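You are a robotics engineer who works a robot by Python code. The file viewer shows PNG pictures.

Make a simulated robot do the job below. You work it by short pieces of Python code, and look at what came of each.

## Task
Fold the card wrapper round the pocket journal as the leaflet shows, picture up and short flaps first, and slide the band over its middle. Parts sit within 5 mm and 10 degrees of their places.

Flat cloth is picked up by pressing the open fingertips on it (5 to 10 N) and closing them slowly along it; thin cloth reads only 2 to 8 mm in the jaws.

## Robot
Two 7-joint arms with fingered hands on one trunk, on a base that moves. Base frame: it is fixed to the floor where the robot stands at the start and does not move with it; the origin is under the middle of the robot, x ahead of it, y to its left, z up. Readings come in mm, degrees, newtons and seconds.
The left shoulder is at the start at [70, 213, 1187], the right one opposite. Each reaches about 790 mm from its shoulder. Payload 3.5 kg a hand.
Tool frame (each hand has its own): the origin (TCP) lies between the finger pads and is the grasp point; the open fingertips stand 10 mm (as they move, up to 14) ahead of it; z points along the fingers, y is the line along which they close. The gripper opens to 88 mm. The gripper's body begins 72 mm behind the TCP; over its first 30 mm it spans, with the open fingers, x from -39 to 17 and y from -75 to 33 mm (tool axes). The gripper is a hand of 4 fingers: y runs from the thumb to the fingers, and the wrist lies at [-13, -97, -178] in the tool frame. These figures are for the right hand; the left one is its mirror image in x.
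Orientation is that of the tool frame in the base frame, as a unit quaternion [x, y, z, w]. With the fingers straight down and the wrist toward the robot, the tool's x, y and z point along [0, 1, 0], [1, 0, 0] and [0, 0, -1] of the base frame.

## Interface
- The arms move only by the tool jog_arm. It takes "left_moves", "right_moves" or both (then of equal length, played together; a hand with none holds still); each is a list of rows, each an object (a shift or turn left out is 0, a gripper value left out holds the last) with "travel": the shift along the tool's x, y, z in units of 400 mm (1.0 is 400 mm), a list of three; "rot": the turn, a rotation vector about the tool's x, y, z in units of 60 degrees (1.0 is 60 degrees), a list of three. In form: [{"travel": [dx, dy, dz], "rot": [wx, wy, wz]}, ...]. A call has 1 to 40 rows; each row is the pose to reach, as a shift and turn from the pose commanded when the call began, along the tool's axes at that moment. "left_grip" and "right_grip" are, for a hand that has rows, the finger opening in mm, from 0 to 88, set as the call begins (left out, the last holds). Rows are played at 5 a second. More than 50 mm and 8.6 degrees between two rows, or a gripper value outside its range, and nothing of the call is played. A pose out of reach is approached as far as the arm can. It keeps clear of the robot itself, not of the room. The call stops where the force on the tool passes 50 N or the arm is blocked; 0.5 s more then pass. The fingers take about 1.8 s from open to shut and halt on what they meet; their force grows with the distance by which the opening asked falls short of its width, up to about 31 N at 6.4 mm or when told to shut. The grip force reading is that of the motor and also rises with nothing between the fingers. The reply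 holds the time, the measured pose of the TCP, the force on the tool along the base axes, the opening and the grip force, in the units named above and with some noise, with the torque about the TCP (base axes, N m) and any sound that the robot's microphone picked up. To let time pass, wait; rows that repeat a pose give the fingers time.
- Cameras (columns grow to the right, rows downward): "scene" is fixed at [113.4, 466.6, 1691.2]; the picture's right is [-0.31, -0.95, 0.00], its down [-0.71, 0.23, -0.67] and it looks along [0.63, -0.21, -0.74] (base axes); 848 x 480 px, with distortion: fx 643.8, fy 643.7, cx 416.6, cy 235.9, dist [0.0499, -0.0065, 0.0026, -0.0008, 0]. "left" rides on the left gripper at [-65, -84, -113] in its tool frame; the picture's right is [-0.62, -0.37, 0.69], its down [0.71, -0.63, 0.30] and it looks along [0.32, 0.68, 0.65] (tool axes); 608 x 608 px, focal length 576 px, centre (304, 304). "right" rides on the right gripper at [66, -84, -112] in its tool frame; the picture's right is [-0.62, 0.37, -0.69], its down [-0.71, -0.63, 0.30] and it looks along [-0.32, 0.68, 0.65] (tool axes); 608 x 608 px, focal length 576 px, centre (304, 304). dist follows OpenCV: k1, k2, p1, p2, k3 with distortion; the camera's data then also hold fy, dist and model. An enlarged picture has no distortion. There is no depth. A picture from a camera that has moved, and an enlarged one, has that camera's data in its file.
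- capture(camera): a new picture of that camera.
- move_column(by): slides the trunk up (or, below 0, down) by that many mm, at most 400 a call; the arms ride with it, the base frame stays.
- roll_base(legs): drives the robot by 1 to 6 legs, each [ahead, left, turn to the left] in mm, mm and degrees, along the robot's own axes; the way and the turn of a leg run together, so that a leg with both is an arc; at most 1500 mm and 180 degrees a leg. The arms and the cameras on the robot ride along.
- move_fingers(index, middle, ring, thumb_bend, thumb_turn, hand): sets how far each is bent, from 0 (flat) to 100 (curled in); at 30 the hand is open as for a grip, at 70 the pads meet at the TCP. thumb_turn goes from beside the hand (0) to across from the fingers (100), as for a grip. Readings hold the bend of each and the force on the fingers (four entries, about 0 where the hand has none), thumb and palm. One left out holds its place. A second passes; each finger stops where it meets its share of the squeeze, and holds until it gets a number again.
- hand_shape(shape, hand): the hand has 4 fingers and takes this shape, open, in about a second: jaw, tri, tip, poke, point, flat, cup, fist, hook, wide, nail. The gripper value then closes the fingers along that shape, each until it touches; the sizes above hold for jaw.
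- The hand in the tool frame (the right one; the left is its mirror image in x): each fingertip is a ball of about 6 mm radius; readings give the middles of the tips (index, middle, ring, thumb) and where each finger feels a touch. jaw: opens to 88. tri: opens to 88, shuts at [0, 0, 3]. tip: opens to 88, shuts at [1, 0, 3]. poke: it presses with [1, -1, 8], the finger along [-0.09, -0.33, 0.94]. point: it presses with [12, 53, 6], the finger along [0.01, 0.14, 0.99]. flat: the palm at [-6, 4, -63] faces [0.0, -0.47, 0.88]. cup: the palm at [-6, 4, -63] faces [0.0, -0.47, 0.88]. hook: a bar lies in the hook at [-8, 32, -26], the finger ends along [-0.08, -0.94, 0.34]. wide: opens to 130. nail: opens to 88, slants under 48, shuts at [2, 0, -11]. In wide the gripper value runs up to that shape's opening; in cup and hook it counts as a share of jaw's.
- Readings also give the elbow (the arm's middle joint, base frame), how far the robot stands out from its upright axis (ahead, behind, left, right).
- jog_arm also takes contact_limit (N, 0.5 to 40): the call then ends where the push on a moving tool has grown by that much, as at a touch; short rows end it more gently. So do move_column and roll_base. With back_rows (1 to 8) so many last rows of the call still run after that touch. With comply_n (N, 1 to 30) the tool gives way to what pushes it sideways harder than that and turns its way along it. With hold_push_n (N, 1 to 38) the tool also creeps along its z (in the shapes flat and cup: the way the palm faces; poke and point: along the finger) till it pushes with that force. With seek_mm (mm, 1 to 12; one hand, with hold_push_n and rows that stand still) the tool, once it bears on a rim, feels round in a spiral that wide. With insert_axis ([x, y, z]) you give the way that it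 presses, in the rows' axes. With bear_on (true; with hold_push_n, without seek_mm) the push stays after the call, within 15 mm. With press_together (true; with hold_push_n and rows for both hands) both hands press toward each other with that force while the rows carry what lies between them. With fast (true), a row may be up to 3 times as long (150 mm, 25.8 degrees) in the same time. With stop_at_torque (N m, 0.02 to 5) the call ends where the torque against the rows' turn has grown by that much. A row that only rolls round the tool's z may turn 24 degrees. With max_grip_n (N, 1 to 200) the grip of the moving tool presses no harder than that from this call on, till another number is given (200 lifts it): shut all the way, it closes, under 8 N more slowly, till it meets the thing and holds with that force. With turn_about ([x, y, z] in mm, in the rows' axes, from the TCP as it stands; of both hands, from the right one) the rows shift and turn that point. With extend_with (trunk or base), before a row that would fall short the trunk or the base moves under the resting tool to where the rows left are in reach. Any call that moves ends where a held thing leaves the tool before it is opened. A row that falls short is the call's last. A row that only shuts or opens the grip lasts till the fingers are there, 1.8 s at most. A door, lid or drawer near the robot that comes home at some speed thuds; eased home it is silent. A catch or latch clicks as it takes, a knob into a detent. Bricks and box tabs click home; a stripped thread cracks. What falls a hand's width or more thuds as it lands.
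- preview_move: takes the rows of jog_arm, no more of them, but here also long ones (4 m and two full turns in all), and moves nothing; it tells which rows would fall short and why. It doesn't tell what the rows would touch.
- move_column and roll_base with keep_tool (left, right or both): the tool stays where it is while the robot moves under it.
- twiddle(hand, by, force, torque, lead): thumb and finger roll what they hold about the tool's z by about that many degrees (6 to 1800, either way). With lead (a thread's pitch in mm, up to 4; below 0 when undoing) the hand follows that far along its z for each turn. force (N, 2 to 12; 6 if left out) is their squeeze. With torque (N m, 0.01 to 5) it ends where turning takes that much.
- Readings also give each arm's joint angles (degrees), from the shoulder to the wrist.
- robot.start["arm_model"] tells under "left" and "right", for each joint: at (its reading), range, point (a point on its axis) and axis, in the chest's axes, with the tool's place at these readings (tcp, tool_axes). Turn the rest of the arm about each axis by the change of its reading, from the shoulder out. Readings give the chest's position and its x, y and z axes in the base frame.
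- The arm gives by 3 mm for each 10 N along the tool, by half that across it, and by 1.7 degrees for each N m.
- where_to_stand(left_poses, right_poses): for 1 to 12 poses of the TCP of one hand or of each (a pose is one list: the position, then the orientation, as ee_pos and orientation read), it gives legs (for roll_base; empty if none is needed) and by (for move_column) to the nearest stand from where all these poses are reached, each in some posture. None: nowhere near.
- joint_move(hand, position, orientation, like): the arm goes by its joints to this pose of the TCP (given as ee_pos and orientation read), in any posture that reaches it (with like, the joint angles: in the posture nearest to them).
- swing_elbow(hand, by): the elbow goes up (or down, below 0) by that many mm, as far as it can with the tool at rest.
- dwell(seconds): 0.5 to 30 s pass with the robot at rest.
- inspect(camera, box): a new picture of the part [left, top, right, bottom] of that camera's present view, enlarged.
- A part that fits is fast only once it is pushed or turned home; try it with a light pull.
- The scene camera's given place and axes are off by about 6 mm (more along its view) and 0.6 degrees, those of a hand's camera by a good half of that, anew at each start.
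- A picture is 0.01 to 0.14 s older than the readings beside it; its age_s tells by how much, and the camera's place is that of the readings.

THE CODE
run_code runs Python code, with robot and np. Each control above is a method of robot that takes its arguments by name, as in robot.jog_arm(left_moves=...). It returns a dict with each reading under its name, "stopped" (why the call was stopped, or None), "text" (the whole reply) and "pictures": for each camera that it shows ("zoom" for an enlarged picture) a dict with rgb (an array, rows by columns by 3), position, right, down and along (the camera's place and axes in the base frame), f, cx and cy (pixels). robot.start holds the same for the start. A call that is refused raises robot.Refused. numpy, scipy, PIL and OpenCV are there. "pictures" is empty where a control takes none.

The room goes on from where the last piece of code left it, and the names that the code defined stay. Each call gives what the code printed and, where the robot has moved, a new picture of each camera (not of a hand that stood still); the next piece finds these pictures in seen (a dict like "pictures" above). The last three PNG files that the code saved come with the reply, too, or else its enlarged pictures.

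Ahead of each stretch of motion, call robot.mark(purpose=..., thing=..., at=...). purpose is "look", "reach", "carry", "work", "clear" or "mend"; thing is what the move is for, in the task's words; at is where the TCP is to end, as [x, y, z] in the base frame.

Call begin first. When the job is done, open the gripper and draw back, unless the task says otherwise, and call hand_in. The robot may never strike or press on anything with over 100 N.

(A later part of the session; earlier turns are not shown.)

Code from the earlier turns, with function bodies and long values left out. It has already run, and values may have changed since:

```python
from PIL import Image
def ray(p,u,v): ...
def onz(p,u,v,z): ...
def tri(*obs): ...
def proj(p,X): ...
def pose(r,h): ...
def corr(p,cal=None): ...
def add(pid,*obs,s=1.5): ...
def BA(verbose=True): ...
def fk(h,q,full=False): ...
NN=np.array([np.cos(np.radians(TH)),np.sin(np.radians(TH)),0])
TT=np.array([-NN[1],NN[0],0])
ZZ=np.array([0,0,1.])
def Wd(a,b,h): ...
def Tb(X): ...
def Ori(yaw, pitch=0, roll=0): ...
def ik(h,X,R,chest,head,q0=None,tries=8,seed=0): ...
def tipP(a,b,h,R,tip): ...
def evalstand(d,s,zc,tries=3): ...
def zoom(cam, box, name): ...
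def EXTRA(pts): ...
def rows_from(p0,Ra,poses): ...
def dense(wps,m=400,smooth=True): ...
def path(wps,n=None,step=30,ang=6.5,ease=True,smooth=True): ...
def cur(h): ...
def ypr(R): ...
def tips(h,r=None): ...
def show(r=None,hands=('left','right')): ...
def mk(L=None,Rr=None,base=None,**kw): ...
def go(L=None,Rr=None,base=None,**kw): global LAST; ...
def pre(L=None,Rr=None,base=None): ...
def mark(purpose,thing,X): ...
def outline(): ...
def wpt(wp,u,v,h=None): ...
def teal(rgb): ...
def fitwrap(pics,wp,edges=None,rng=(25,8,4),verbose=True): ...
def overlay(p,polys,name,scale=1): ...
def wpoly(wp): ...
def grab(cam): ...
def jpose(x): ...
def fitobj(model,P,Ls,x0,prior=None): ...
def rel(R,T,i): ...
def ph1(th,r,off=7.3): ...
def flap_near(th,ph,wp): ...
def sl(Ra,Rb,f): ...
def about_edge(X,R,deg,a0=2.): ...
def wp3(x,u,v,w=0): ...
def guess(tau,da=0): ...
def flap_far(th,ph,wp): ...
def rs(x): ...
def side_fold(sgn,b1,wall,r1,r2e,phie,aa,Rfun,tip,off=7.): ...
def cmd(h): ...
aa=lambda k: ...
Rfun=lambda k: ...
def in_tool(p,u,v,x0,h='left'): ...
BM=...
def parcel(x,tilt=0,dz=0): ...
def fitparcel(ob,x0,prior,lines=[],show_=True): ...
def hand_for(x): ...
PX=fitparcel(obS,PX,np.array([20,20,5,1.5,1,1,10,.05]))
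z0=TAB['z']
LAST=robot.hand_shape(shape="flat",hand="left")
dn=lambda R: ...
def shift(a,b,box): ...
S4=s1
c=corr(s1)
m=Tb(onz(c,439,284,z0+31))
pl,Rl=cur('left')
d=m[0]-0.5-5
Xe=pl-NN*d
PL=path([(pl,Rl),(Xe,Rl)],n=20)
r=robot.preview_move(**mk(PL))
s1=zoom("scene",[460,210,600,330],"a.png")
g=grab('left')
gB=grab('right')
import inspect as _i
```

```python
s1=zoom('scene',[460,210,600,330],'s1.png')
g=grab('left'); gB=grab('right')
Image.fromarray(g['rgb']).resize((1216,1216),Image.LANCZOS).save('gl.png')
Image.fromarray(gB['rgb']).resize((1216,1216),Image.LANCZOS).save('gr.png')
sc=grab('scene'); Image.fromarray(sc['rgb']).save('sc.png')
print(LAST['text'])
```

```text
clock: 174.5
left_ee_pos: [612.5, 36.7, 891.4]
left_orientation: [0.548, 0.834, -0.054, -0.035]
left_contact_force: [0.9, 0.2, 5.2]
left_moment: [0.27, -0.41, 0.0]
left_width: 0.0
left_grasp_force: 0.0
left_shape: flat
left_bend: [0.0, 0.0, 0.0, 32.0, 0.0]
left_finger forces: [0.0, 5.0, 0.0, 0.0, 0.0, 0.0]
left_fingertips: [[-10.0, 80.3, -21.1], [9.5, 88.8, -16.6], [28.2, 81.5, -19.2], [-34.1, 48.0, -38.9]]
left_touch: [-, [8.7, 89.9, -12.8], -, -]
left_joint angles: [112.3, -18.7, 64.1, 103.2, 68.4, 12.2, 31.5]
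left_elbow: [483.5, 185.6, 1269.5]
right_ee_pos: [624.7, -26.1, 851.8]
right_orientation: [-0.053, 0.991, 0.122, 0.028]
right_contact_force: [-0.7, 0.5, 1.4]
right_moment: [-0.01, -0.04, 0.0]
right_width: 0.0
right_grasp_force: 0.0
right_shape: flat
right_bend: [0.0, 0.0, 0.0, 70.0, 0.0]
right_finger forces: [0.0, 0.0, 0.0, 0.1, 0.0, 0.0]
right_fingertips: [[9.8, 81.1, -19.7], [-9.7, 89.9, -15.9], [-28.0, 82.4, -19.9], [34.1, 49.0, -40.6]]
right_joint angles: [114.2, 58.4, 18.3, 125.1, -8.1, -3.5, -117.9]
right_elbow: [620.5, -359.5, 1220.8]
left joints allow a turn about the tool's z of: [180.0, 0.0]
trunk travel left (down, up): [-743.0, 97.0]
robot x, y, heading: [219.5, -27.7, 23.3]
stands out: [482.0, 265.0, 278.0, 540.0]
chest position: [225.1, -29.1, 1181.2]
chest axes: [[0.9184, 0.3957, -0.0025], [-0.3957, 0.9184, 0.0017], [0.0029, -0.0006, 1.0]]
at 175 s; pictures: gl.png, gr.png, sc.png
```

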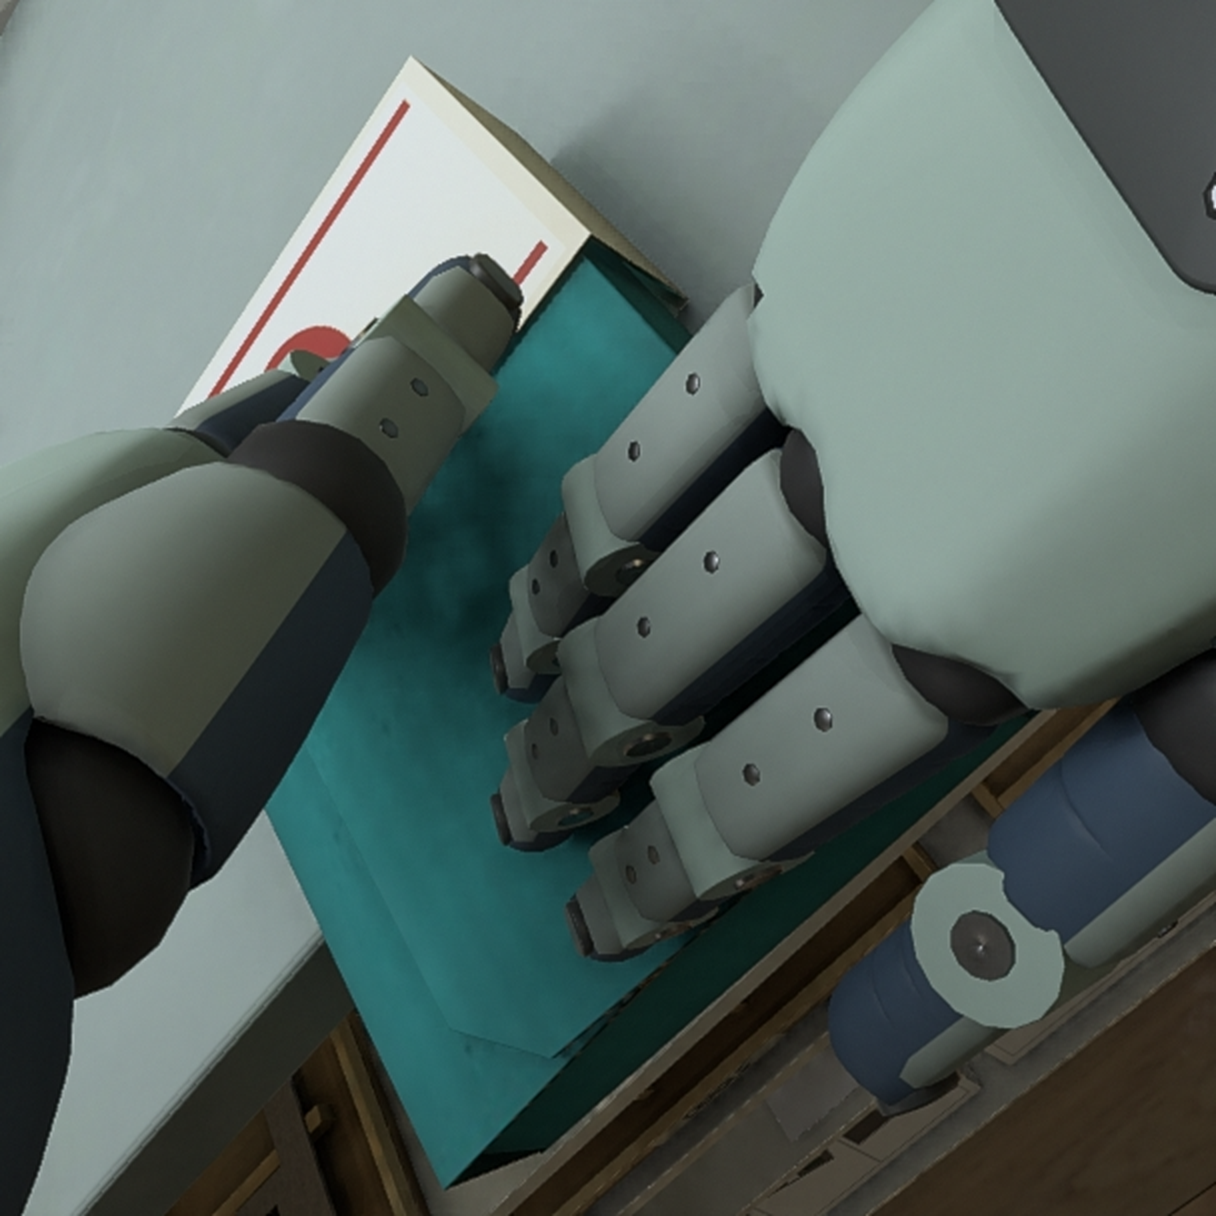

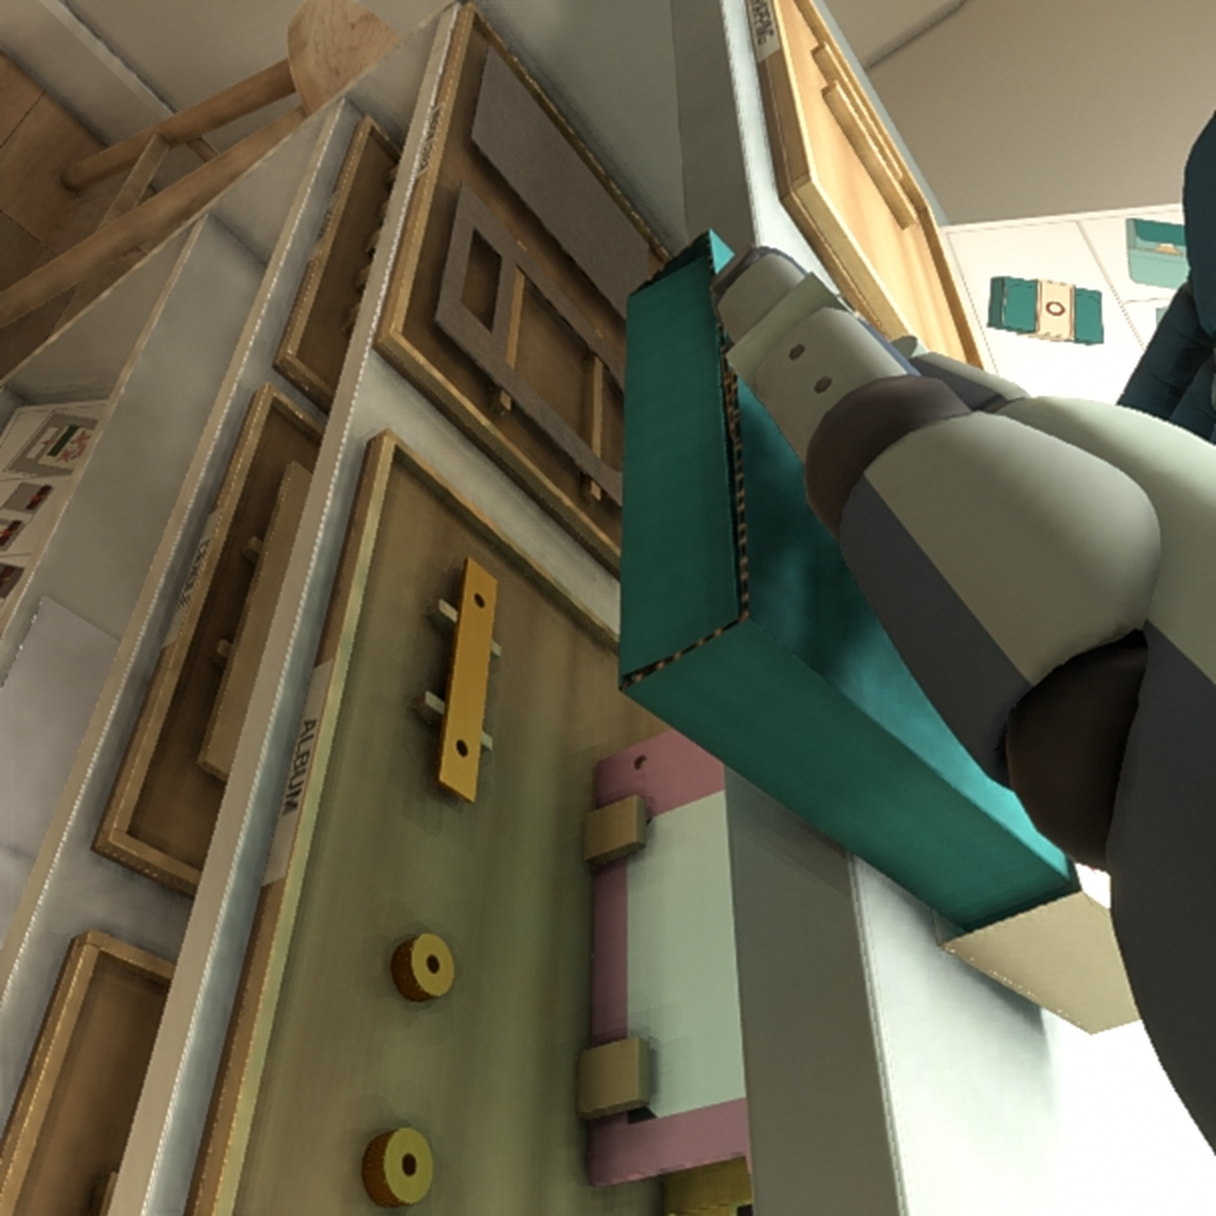

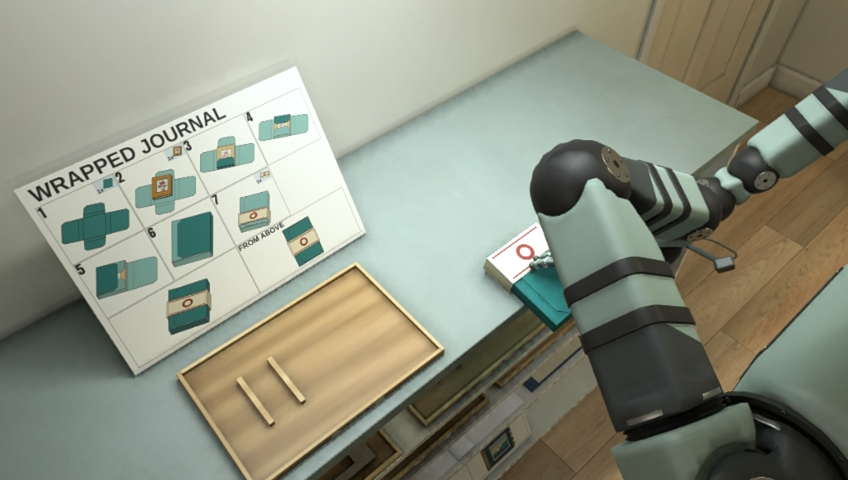

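```python
h2=lambda u,v:((u+.5)/2-.5,(v+.5)/2-.5)
P=[(s1,'fr',252,191,1.5),(s1,'fl',357,296,1.5),(s1,'nr',451,50,1.5),(s1,'bfr',238,233,2),(s1,'bfl',342,332,2),(s1,'c',405,168,1.5),
   (g,'nr',*h2(411,56),1),(g,'nl',*h2(590,235),1),(g,'bnl',*h2(689,300),1.5)]
BX=fitobj(BM,P,[],[58,0,32,90,0,0])
o,R=jpose(BX)
for k in BM: print(k,Tb(o+R@BM[k]))
PM={'tln':np.array([-77,57,24.5]),'trn':np.array([-77,-56.5,27.5]),'brn':np.array([-77.8,-54.7,0]),'bln':np.array([-77.8,54.7,0]),'k1n':np.array([-74.2,25,28]),'k2n':np.array([-60.3,39,28]),'tlf':np.array([77,57,24.5]),'trf':np.array([77,-56.5,27.5]),'blf':np.array([77.8,54.7,0]),'brf':np.array([77.8,-54.7,0])}
P2=[(s1,'tln',530,462,2),(s1,'k2n',531,404,2),(s1,'k1n',581,409,2),(g,'tln',*h2(447,1188),1),(g,'k1n',*h2(553,1057),1),(g,'k2n',*h2(451,1028),1)]
L2=[(s1,'tln','tlf',362,298,2),(g,'tln','tlf',*h2(268,815),1),(g,'trn','trf',*h2(590,258),1.5),(g,'trn','trf',*h2(672,337),1.5),(s1,'bln','blf',348,326,2),(s1,'bln','blf',500,467,2)]
QX=fitobj(PM,P2,L2,[12,0,0,0,0,0])
o,R=jpose(QX)
for k in PM: print(k,Tb(o+R@PM[k]))
for k,uv in (('trn',(741,617)),('brn',(622,688)),('tln',(711,231)),('bln',(629,296))):
    print(k,proj(corr(gB),o+R@PM[k]),h2(*uv))
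print(tips('left'),tips('right'))
```

```text
pose [56.18, 2.09, 38.59, 89.87, -1.05, -9.12] sd [0.33, 0.19, 0.39, 0.25, 0.38, 0.5] res [-0.2, 0.4, 0.3, -0.9, 0.3, 1.1, -0.8, 0.2, -1.3, 1.5, 0.8, 0.5, -0.3, -0.8, 0.3, -0.8, -0.6, 0.7]
fr [85.8 61.6 44.4]
fl [26.5 61.7 34.9]
nr [ 85.8 -57.6  42.3]
nl [ 26.6 -57.4  32.8]
c [56.2  2.1 38.6]
bfr [90.7 62.2 13.8]
bfl [31.4 62.3  4.3]
bnr [ 90.7 -57.   11.7]
bnl [ 31.5 -56.9   2.2]
pose [14.7, 1.63, 2.66, -1.06, -7.34, 0.03] sd [0.27, 0.46, 0.74, 0.3, 0.46, 0.65] res [0.1, 0.6, 0.7, -0.6, 1.2, -0.2, 0.1, 0.1, -0.2, -0.4, -0.2, -0.1, 0.7, 0.1, -1.0, 0.9, -0.7, 1.9]
tln [-63.7  60.1  17.2]
trn [-66.2 -53.4  20.1]
brn [-63.5 -51.6  -7.3]
bln [-61.4  57.8  -7.3]
k1n [-62.  28.  21.]
k2n [-48.   41.8  22.7]
tlf [89.  57.2 36.8]
trf [ 86.5 -56.2  39.7]
blf [92.9 54.9 12.6]
brf [ 90.8 -54.5  12.6]
trn [371.3 312.2] (370.25, 308.25)
brn [297.4 348.6] (310.75, 343.75)
tln [349.6 111.1] (355.25, 115.25)
bln [305.1 149. ] (314.25, 147.75)
[[ 26.4 -19.6  42.6]
 [ 34.3  -0.1  37. ]
 [ 27.4  18.6  40.5]
 [ -3.3 -43.7  64.4]] [[-58.9   2.2  30.1]
 [-37.4   5.3  29.9]
 [-22.6  -8.1  33.2]
 [-93.8 -24.6  41.1]]
at 175 s; pictures: none, as the robot has not moved
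```

```python
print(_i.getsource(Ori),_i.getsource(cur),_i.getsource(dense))
pR,RR0=cur('right');pL,RL0=cur('left')
RINGc=np.array(LAST['right_fingertips'][2]);MLc=np.array(LAST['left_fingertips'][1])
RP=Ori(70,14,5)
for i in range(4): print(Tb(tipP(-73,2,10,RP,RINGc)+RP@np.array(LAST['right_fingertips'][i])))
wR=[(pR,RR0),(tipP(-55,-4,35,sl(RR0,RP,.5),RINGc),sl(RR0,RP,.5)),(tipP(-77,0,29,RP,RINGc),RP),(tipP(-79,2,14,RP,RINGc),RP),(tipP(-74,2,10,RP,RINGc),RP)]
PR=path(wR,step=14)
print(len(PR))
for p,R in PR: print(Tb(p+R@RINGc).round(1),Tb(p+R@np.array(LAST['right_fingertips'][1])).round(1))
print(robot.preview_move(**mk(None,PR))['text'])
for pit in (12,8,4):
    RLn=Ori(0,pit,0)
    wL=[(pL,RL0),(tipP(48,0,48,RL0,MLc),RL0),(tipP(112,2,50,RLn,MLc),RLn),(tipP(116,2,37,RLn,MLc),RLn)]
    print(pit,robot.preview_move(**mk(path(wL,step=14),None))['text'])
```

```text
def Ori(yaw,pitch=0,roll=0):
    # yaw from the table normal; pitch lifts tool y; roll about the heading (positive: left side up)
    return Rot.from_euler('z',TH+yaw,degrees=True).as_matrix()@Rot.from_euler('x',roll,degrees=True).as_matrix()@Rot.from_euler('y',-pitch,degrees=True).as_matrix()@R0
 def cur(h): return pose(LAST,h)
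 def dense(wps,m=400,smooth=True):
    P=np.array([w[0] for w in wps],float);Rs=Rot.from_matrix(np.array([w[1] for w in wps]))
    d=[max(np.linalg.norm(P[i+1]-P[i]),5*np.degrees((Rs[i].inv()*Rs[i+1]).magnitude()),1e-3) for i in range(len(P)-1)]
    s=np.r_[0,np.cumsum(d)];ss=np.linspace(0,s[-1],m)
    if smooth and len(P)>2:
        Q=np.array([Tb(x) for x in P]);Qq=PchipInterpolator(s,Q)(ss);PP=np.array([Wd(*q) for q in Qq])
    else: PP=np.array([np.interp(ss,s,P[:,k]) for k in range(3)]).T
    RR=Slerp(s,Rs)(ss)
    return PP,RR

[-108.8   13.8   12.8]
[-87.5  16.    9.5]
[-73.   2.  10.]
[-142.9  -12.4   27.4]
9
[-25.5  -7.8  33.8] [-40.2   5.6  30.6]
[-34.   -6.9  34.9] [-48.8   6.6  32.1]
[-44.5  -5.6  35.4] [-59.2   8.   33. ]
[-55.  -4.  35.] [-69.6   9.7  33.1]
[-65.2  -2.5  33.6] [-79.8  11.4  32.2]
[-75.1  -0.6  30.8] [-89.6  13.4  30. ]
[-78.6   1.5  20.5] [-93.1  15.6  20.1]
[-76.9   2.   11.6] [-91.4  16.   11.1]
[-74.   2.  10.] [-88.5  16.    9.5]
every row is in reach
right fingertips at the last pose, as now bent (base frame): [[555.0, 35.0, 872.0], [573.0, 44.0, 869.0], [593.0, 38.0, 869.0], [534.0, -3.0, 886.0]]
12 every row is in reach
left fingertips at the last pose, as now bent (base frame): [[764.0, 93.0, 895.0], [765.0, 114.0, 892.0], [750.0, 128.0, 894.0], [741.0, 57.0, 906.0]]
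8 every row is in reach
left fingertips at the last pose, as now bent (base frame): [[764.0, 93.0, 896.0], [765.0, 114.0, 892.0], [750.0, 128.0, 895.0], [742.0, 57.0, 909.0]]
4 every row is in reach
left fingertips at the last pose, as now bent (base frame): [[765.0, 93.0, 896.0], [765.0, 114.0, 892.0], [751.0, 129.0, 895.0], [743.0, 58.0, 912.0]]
at 175 s; pictures: scene
```

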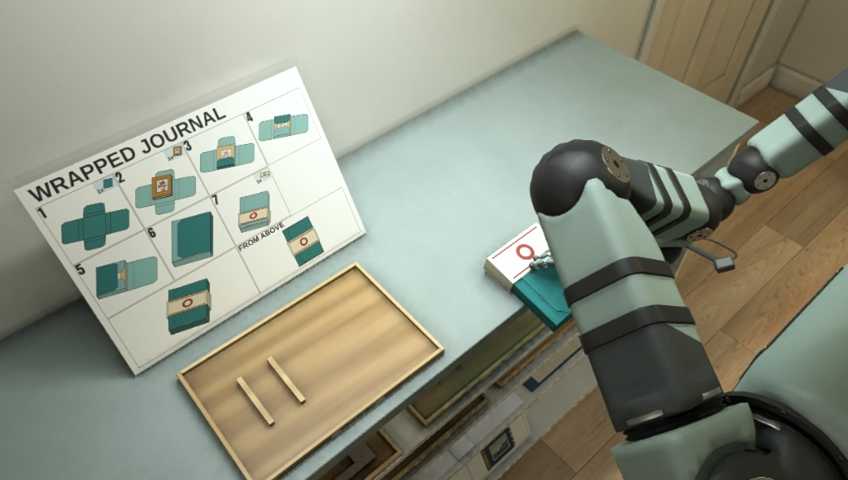

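```python
mark('mend','wrapped journal (backstop at its near end)',PR[-1][0])
go(None,PR)
s2=zoom('scene',[460,210,600,330],'s2.png')
g2=grab('left');Image.fromarray(g2['rgb']).resize((1216,1216),Image.LANCZOS).save('gl.png')
show(hands=['left'])
```

```text
t 176.6 stopped: None
right tcp [-128.3  -59.1  -27.8] ypr [69.9 13.8  5. ] F(a,b,z) [ 0.  -0.2 -0.1] w 0.0 grip 0.1 flat ff [0.0, 0.0, 0.0, 0.0, 0.0, 0.0]
   tips [[-108.8, 12.6, 11.4], [-87.5, 14.9, 8.1], [-73.0, 0.8, 8.6], [-143.0, -13.4, 26.1]] 
   q [108.5, 59.8, 16.1, 129.9, -10.5, -0.9, -116.8] elbow [-216.4 -379.4  346.2]
  | left_touch: [-, [8.9, 90.3, -13.5], -, -]
  | right joints allow a turn about the tool's z of: [50.0, -120.0]
t 176.6 stopped: None
left tcp [-55.7  -9.4  31.6] ypr [ 0.2 -7.6 -0.2] F(a,b,z) [ 1.5 -0.5  5.4] w 0.0 grip 0.1 flat ff [0.0, 4.2, 0.0, 0.0, 0.0, 0.1]
   tips [[26.7, -19.2, 41.9], [34.5, 0.3, 36.3], [27.5, 19.0, 39.8], [-2.9, -43.3, 63.9]] 
   q [112.3, -18.7, 64.0, 103.2, 68.4, 12.1, 31.4] elbow [-115.2  178.3  410.1]
  | left_touch: [-, [8.9, 90.3, -13.5], -, -]
  | right joints allow a turn about the tool's z of: [50.0, -120.0]
at 177 s; pictures: scene, right, s2.png, gl.png
```

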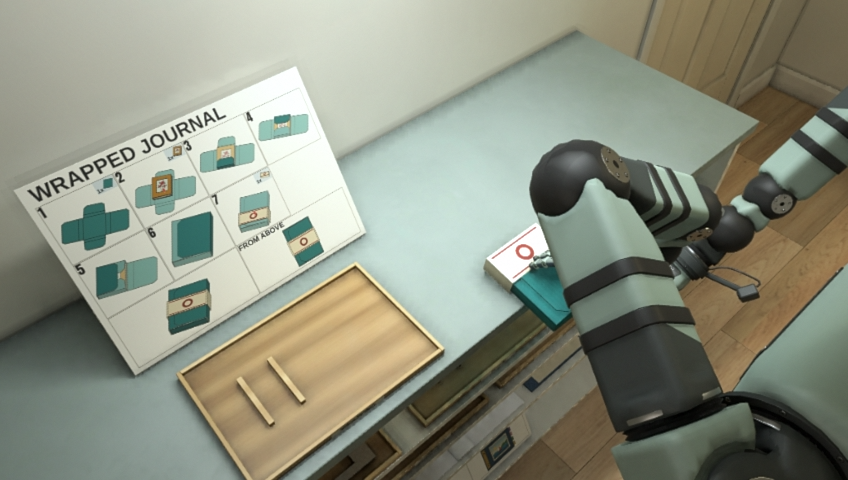

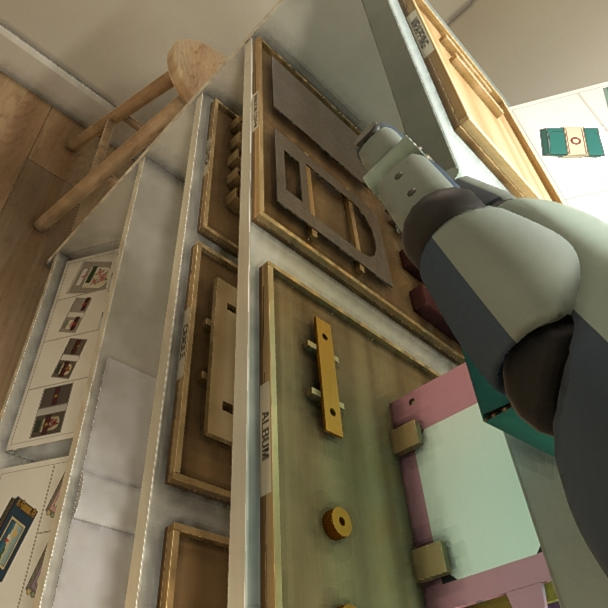

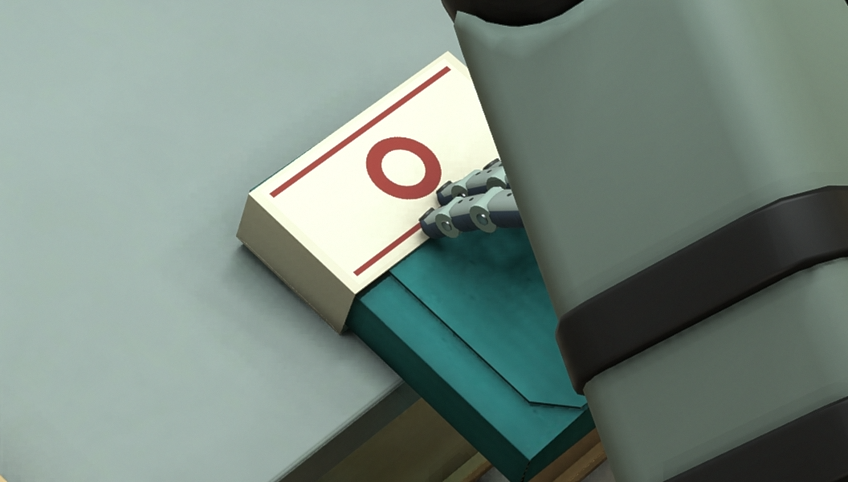

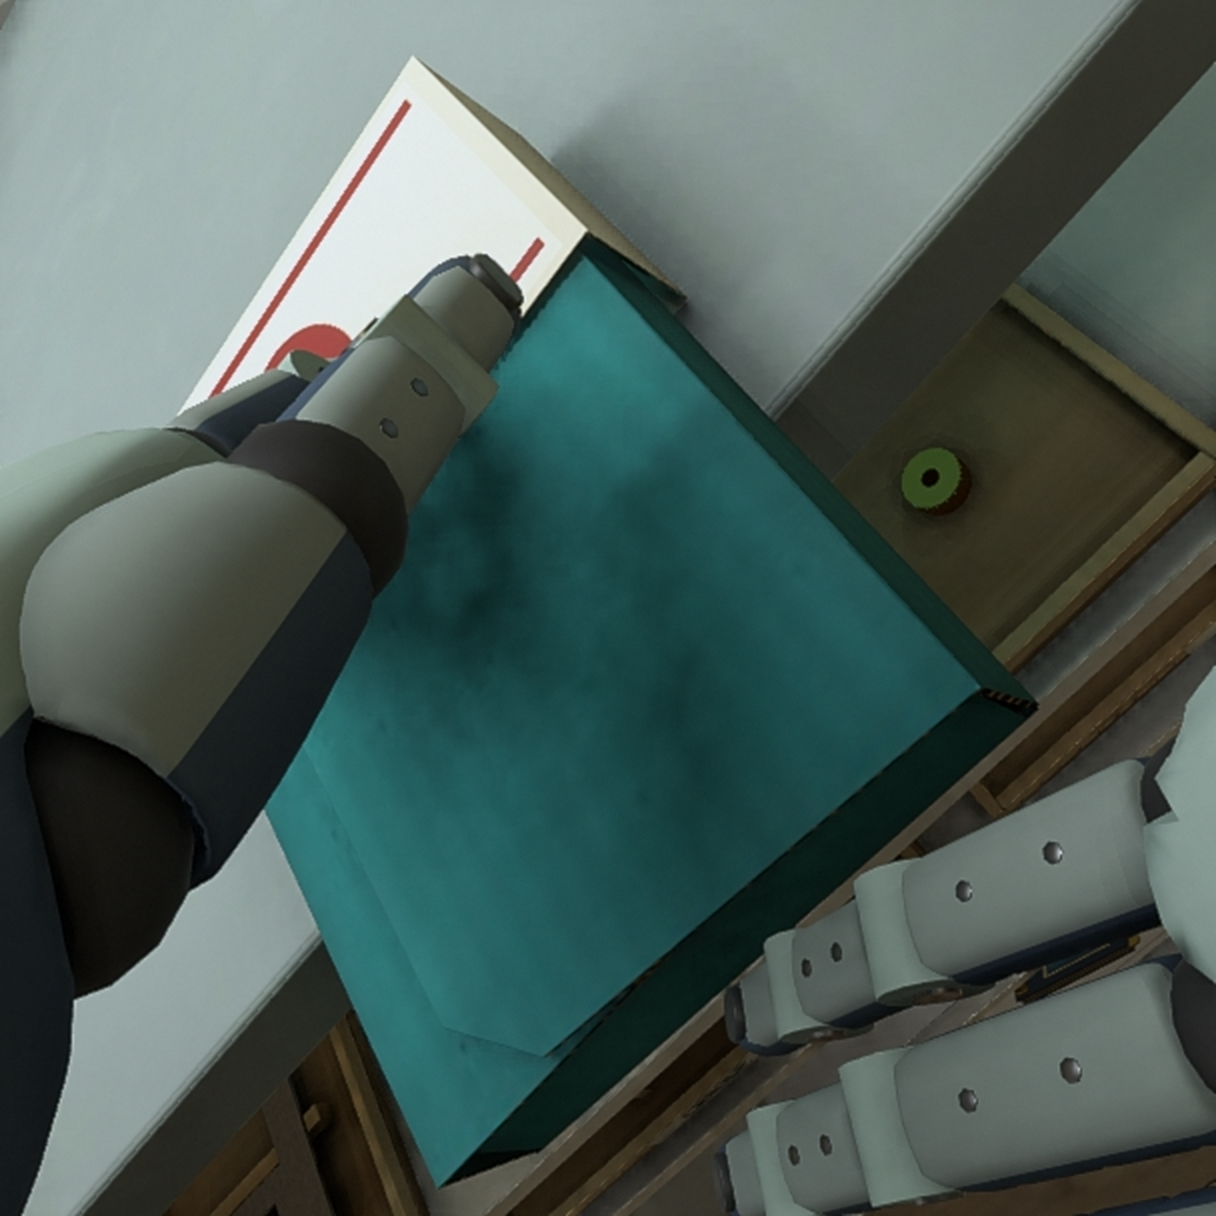

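```python
pLc,RL0=cmd('left');pR,RR0=cur('right')
RLn=Ori(-22,12,0)
tip0=Tb(pLc+RL0@MLc);print(tip0)
E=[(pLc+NN*3,RL0),(pLc+NN*6+ZZ*1,RL0)]
wL=[E[-1],(tipP(52,0.5,48,sl(RL0,RLn,.12),MLc),sl(RL0,RLn,.12)),(tipP(92,2,50,sl(RL0,RLn,.8),MLc),sl(RL0,RLn,.8)),(tipP(110,2,44,RLn,MLc),RLn)]
PL=E+path(wL,n=10)
st=(tipP(-72,2,11,RP,RINGc),RP)
PR=[((pR+st[0])/2,RP),st,st]+path([st,(tipP(-30,2,11.5,RP,RINGc),RP)],n=9)
base={'left':(pLc,RL0)}
for (p,R),(q,S) in zip(PL,PR): print(Tb(p+R@MLc).round(1),ypr(R),Tb(q+S@RINGc).round(1))
print(robot.preview_move(**mk(PL,PR,base))['text'])
# whole way incl. last push
PL2=PL+[(tipP(110,2,35,RLn,MLc),RLn)]*3;PR2=PR+[(tipP(a,2,11.5,RP,RINGc),RP) for a in (-10,5,20)]
print(robot.preview_move(**mk(PL2,PR2,base))['text'])
```

```text
[34.2  0.3 34.7]
[37.2  0.3 34.7] [ 0.2 -7.6 -0.2] [-72.6   1.4   9.9]
[40.2  0.3 35.7] [ 0.2 -7.6 -0.2] [-72.   2.  11.]
[43.3  0.4 39.3] [-0.5 -7.  -0.3] [-72.   2.  11.]
[52.2  0.5 48.1] [-2.5 -5.2 -0.5] [-70.4   2.   11. ]
[61.3  0.7 50.9] [-5.3 -2.7 -0.8] [-65.6   2.   11.1]
[68.6  1.  52.2] [-8.1 -0.3 -1. ] [-59.8   2.   11.1]
[74.9  1.4 52.4] [-10.9   2.2  -1. ] [-53.9   2.   11.2]
[81.3  1.7 51.7] [-13.7   4.7  -1. ] [-48.1   2.   11.3]
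[88.6  1.9 50.5] [-16.5   7.1  -0.8] [-42.2   2.   11.4]
[98.1  2.  48.4] [-19.3   9.6  -0.4] [-36.4   2.   11.4]
[107.    2.   45.2] [-21.3  11.4  -0.1] [-31.6   2.   11.5]
[110.   2.  44.] [-22.  12.   0.] [-30.    2.   11.5]
every row is in reach
left fingertips at the last pose, as now bent (base frame): [[751.0, 92.0, 905.0], [759.0, 111.0, 902.0], [751.0, 130.0, 904.0], [716.0, 67.0, 916.0]]
right fingertips at the last pose, as now bent (base frame): [[594.0, 53.0, 875.0], [612.0, 63.0, 872.0], [632.0, 56.0, 872.0], [573.0, 15.0, 888.0]]
every row is in reach
left fingertips at the last pose, as now bent (base frame): [[751.0, 92.0, 896.0], [759.0, 111.0, 893.0], [751.0, 130.0, 895.0], [716.0, 67.0, 907.0]]
right fingertips at the last pose, as now bent (base frame): [[640.0, 73.0, 875.0], [658.0, 82.0, 872.0], [678.0, 76.0, 872.0], [619.0, 34.0, 889.0]]
at 177 s; pictures: scene
```

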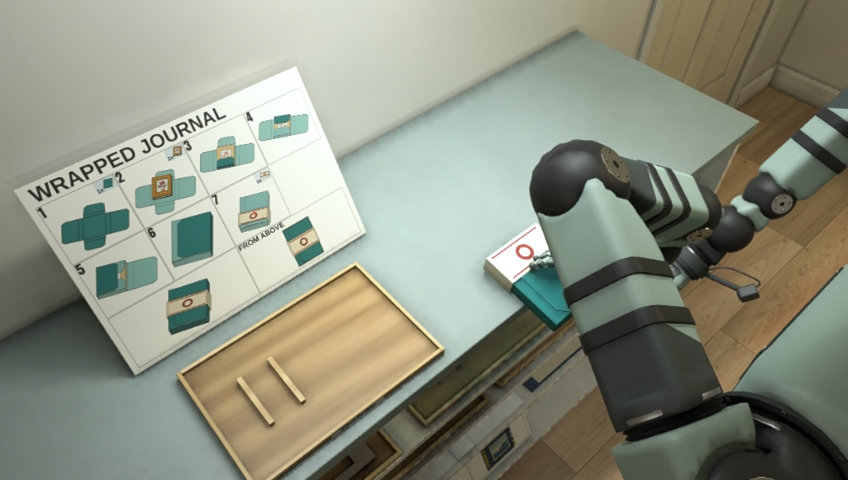

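```python
mark('mend','wrapped journal (push it back onto the table)',PR[-1][0])
go(PL,PR,base)
s3=zoom('scene',[440,190,580,310],'s3.png')
g3=grab('left');Image.fromarray(g3['rgb']).resize((1216,1216),Image.LANCZOS).save('gl.png')
```

```text
t 179.7 stopped: None
left tcp [28.3 24.3  9.7] ypr [-22.2  11.4  -0. ] F(a,b,z) [-0.6  0.1  0. ] w 0.0 grip 0.0 flat ff [0.1, 0.1, 0.1, 0.0, 0.1, 0.1]
   tips [[93.5, -13.1, 46.3], [109.4, 1.5, 43.6], [109.4, 21.7, 44.6], [51.8, -22.1, 57.3]] 
   q [110.4, -7.3, 45.6, 109.1, 38.5, 42.8, -1.7] elbow [-91.9 239.3 404.7]
right tcp [-84.5 -59.4 -24.3] ypr [70.1 14.2  4.9] F(a,b,z) [-0.9 -0.5  0.7] w 0.0 grip 0.0 flat ff [0.1, 0.0, 0.8, 0.0, 0.0, 0.1]
   tips [[-65.5, 12.2, 15.3], [-44.1, 14.5, 12.2], [-29.6, 0.5, 12.6], [-99.6, -14.0, 29.8]] 
   q [108.7, 55.2, 19.8, 122.8, -10.4, -5.8, -110.2] elbow [-194.3 -362.6  350.9]
  | right_touch: [-, -, [-31.7, 87.2, -19.2], -]
  | left joints allow a turn about the tool's z of: [150.0, -50.0]
  | right joints allow a turn about the tool's z of: [60.0, -120.0]
at 180 s; pictures: scene, right, left, s3.png, gl.png
```

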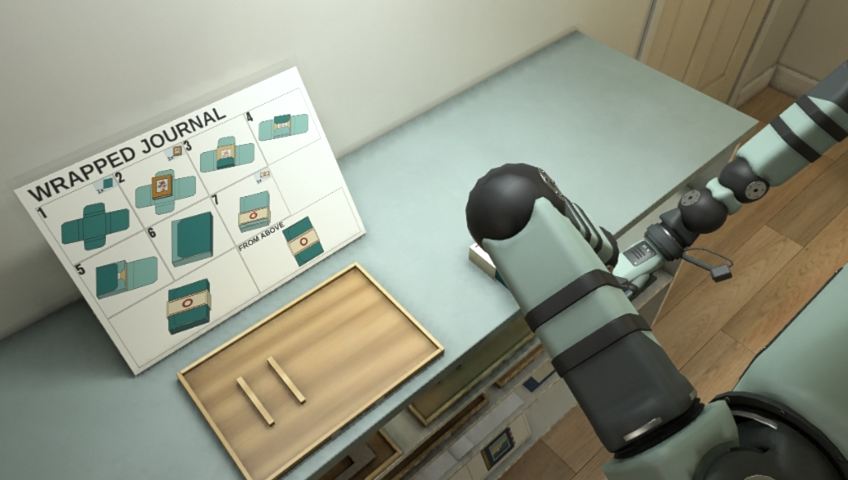

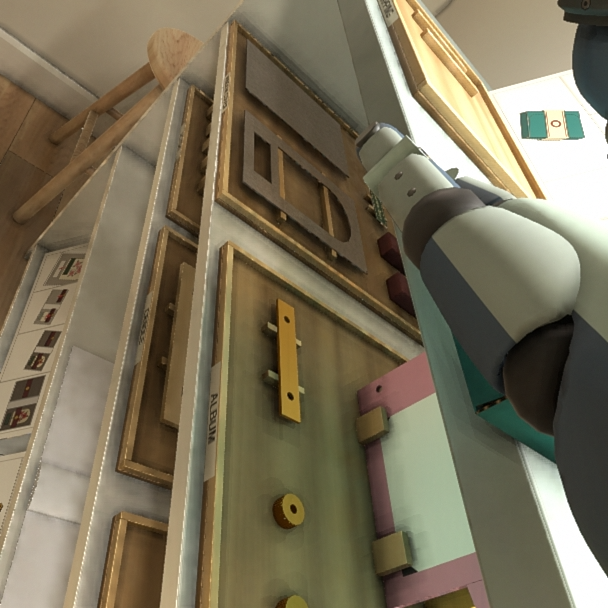

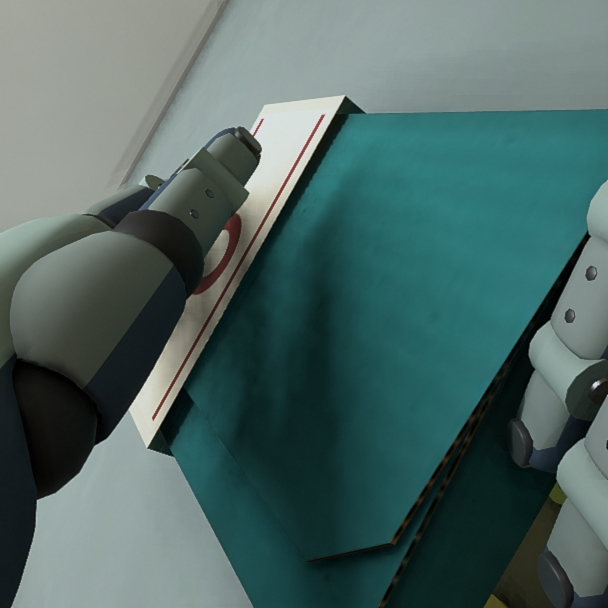

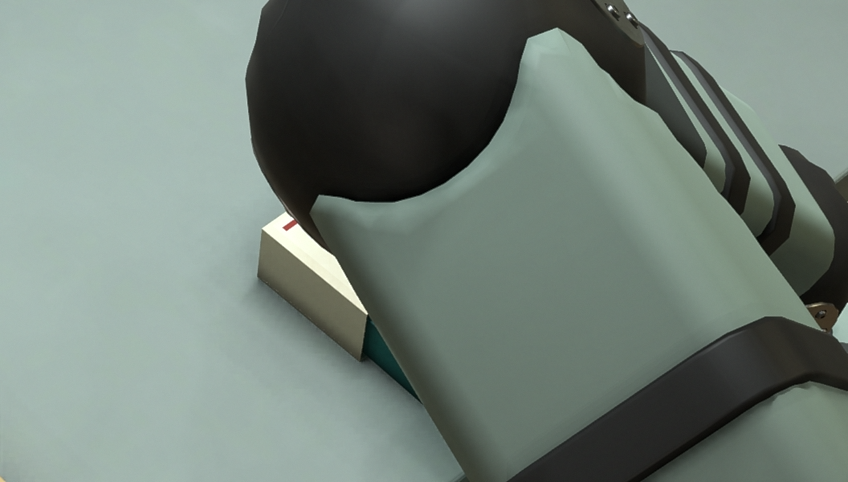

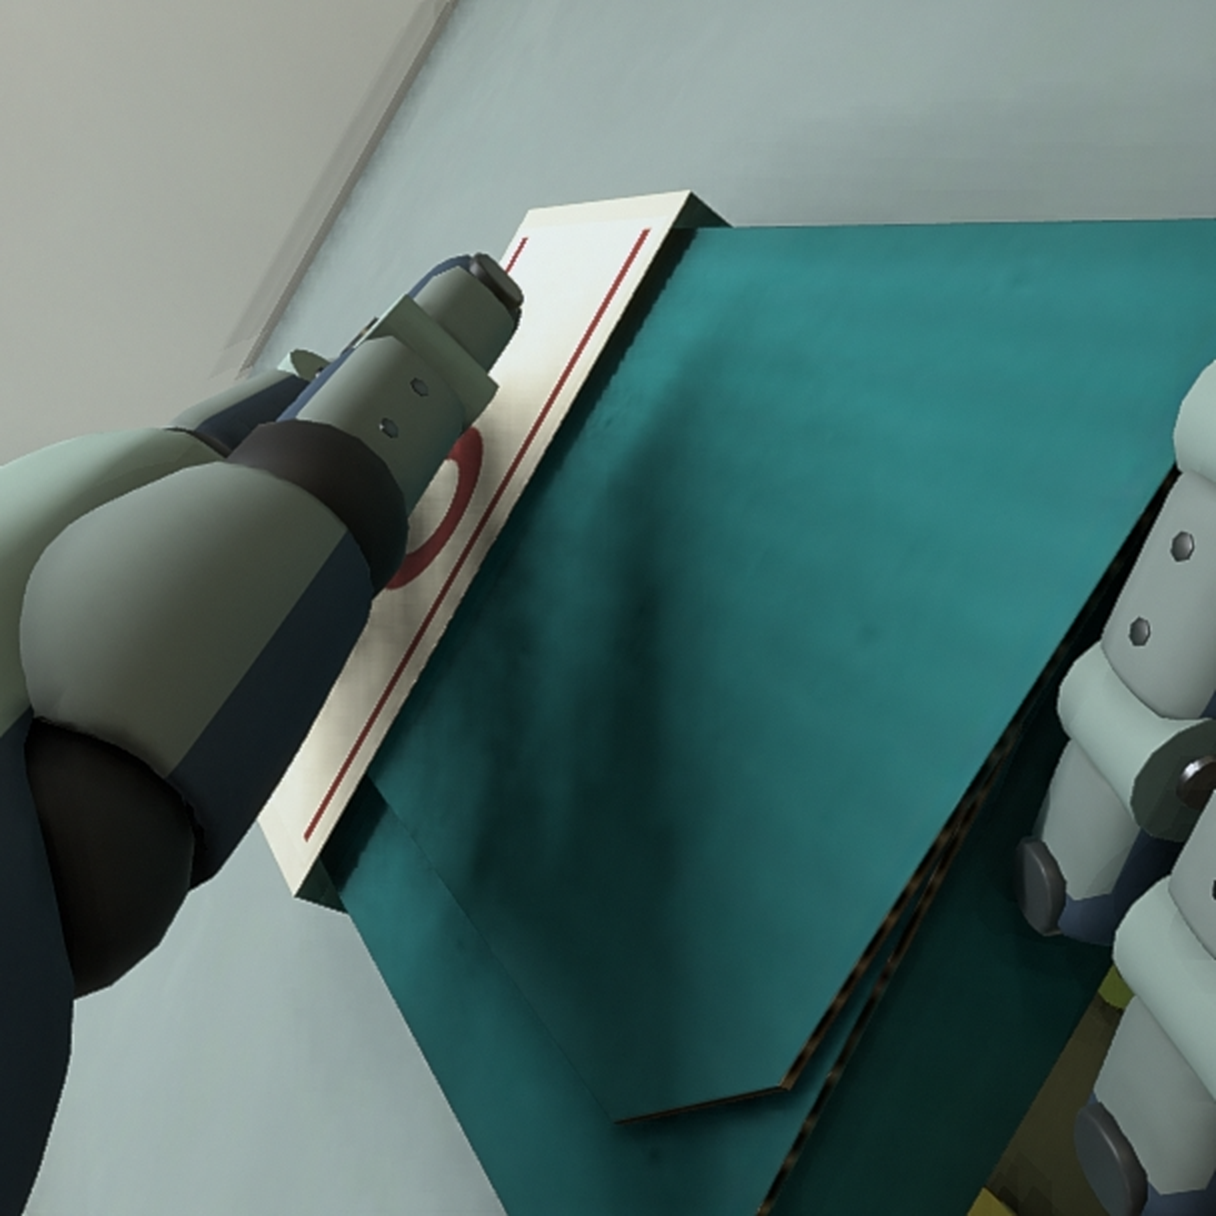

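```python
P=[(s3,'fr',263,229,1.5),(s3,'fl',367,314,1.5),(s3,'bfr',258,276,2),(s3,'bfl',360,360,2),
   (g3,'nr',*h2(528,210),1),(g3,'nl',*h2(690,190),1),(g3,'fl',*h2(296,895),1)]
BX=fitobj(BM,P,[],[98,0,31.5,90,0,0],prior=[50,50,3,10,1,1])
o,R=jpose(BX)
for k in BM: print(k,Tb(o+R@BM[k]))
c=corr(g3)
for nm,uv,hh in (('band nr',(528,210),31),('band nl',(690,190),31),('band fl',(296,895),31),('k1n',(787,1085),30),('k2n',(615,1122),30.3),('edge',(1175,466),28.5),('edge2',(1000,738),29),('right top',(735,227),28),('right top',(1210,218),28),('left top',(345,912),25),('left top',(503,1210),25),('flapedge',(372,778),30.3),('leftflap near edge',(760,1210),26)):
    print(nm,Tb(onz(c,*h2(*uv),z0+hh)).round(1))
```

```text
pose [97.08, 1.62, 33.7, 91.17, -0.78, -1.23] sd [0.36, 0.17, 0.26, 0.31, 0.24, 0.38] res [-2.1, 1.0, -0.2, 1.5, -2.1, 1.3, -0.9, 1.9, -0.4, -0.2, 1.5, -1.9, -1.0, -0.9, -0.0, 0.0, 0.7, 0.1, -0.8, -1.2]
fr [125.8  61.8  35.1]
fl [65.9 60.6 33.9]
nr [128.3 -57.4  33.5]
nl [ 68.3 -58.6  32.2]
c [97.1  1.6 33.7]
bfr [126.5  62.2   4.2]
bfl [66.5 61.   2.9]
bnr [129.  -56.9   2.5]
bnl [ 69.  -58.1   1.3]
band nr [135.8 -59.5  31. ]
band nl [ 71.4 -59.   31. ]
band fl [71.4 62.8 31. ]
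k1n [-26.3  28.1  30. ]
k2n [-11.9  41.9  30.3]
edge [-28.7 -28.6  28.5]
edge2 [-27.1  -3.7  29. ]
right top [ 58.2 -54.   28. ]
right top [-19.  -51.4  28. ]
left top [66.2 61.  25. ]
left top [ 1.8 60.7 25. ]
flapedge [69.6 41.6 30.3]
leftflap near edge [-26.6  38.3  26. ]
at 180 s; pictures: none, as the robot has not moved
```

```python
T=tips('right');print(T)
for t in T: print((proj(c,Wd(*t))+.5)*2)
print('cam',Tb(c['position']))
cs=corr(s3)
for nm,uv,hh in (('fr',(263,229),31.5),('fl',(367,314),31.2),('bfr',(258,276),.5),('bfl',(360,360),.2)):
    print(nm,Tb(onz(cs,*uv,z0+hh)).round(1))
z1=zoom('left',[220,70,400,250],'z1.png')
z2=zoom('left',[100,350,280,530],'z2.png')
z3=zoom('left',[280,400,488,608],'z3.png')
```

```text
[[-65.5  12.2  15.3]
 [-44.1  14.5  12.2]
 [-29.6   0.5  12.6]
 [-99.6 -14.   29.8]]
[1514.  1316.8]
[1184.6 1121.9]
[1111.6  864.3]
[3464.  1399.6]
cam [-88.6   2.6 101.8]
fr [127.7  57.9  31.5]
fl [67.9 57.9 31.2]
bfr [128.4  57.7   0.5]
bfl [68.7 57.4  0.2]
at 180 s; pictures: z1.png, z2.png, z3.png
```

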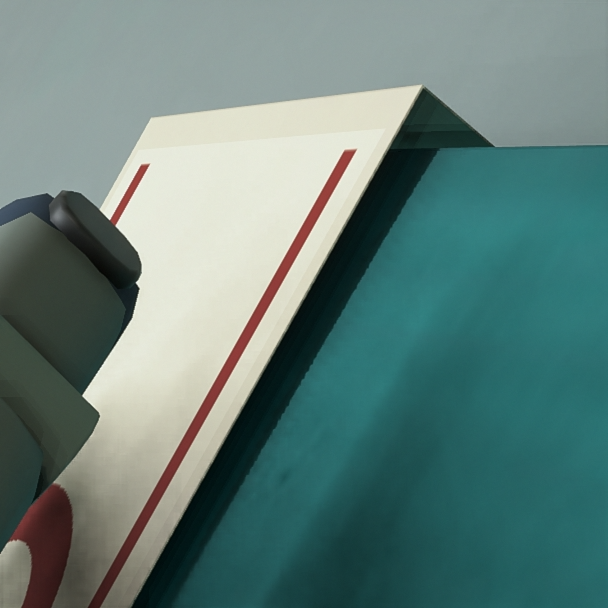

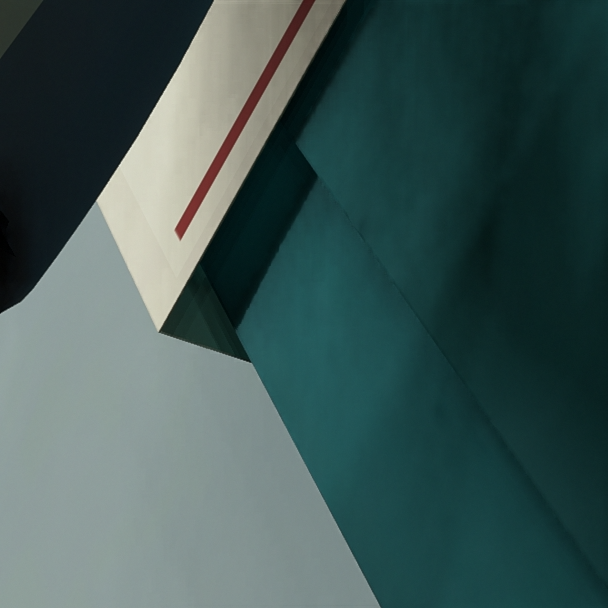

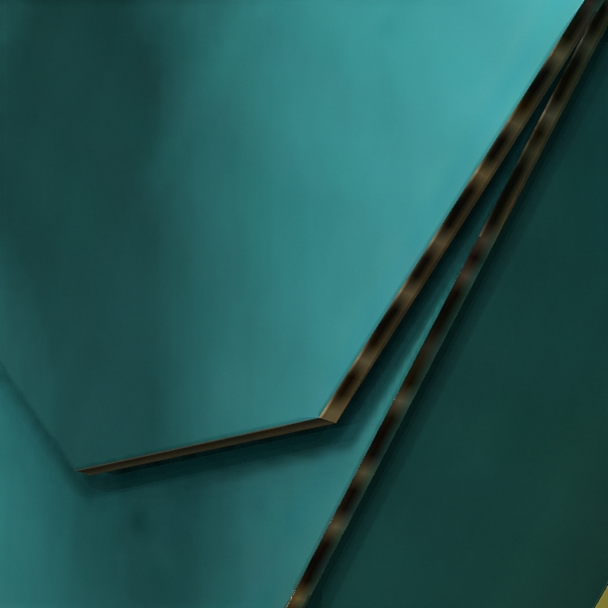

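```python
for nm,uv,hh in (('wallbot',(1110,968),.3),('wallbot',(997,1155),.3),('ring',(1075,885),12.6),('mid',(1135,1150),12.2)):
    print(nm,Tb(onz(c,*h2(*uv),z0+hh)).round(1))
z4=zoom('left',[440,360,608,608],'z4.png')
im=np.asarray(z4['rgb']).astype(float);Image.fromarray(np.clip(im*1.8,0,255).astype('uint8')).save('z4.png')
r3=grab('right');z5=zoom('right',[430,330,590,490],'z5.png')
```

```text
wallbot [-26.3   8.6   0.3]
wallbot [-25.6  28.7   0.3]
ring [-27.7   3.5  12.6]
mid [-42.1  18.4  12.2]
at 180 s; pictures: z4.png, z5.png
```

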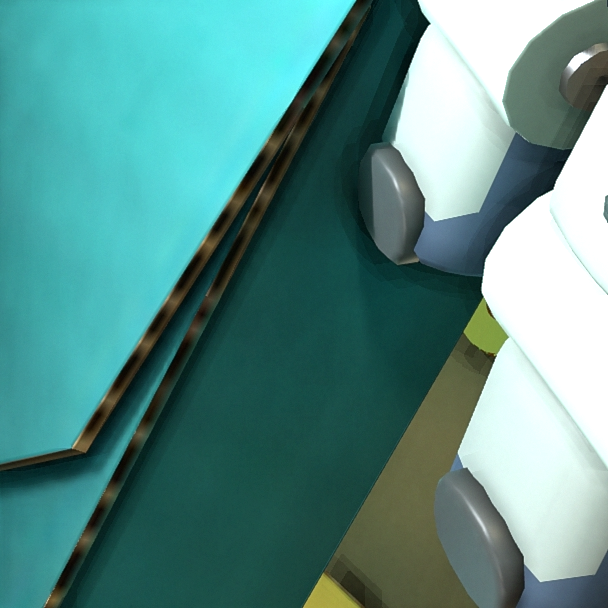

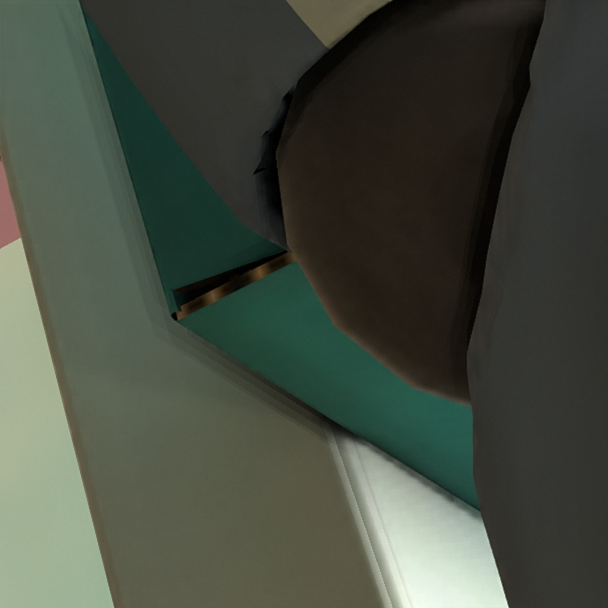

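```python
pL,RL1=cur('left')
tgt=pL-TT*5-ZZ*6
PL=[(pL-TT*3-ZZ*3,RL1)]+[(tgt,RL1)]*6
mark('reach','band',tgt)
go(PL,None,hold_push_n=7,insert_axis=dn(RL1),bear_on=True)
s4=zoom('scene',[440,190,580,310],'s4.png')
```

```text
t 181.6 stopped: None
left tcp [28.7 18.9 -2.3] ypr [-21.9  12.8  -0.2] F(a,b,z) [-0.4  0.5  5.5] w 0.0 grip 0.1 flat ff [1.5, 4.2, 1.0, 0.0, 0.0, 0.0]
   tips [[93.3, -17.7, 36.1], [109.8, -3.9, 35.3], [108.7, 16.1, 35.7], [51.4, -26.8, 46.4]] 
   q [108.2, -8.8, 44.5, 107.1, 37.9, 45.1, -1.7] elbow [-88.9 233.6 391.5]
  | left_touch: [[-9.6, 80.0, -15.8], [9.3, 88.8, -13.7], [26.6, 80.8, -16.2], -]
  | left joints allow a turn about the tool's z of: [150.0, -50.0]
at 182 s; pictures: scene, left, s4.png
```

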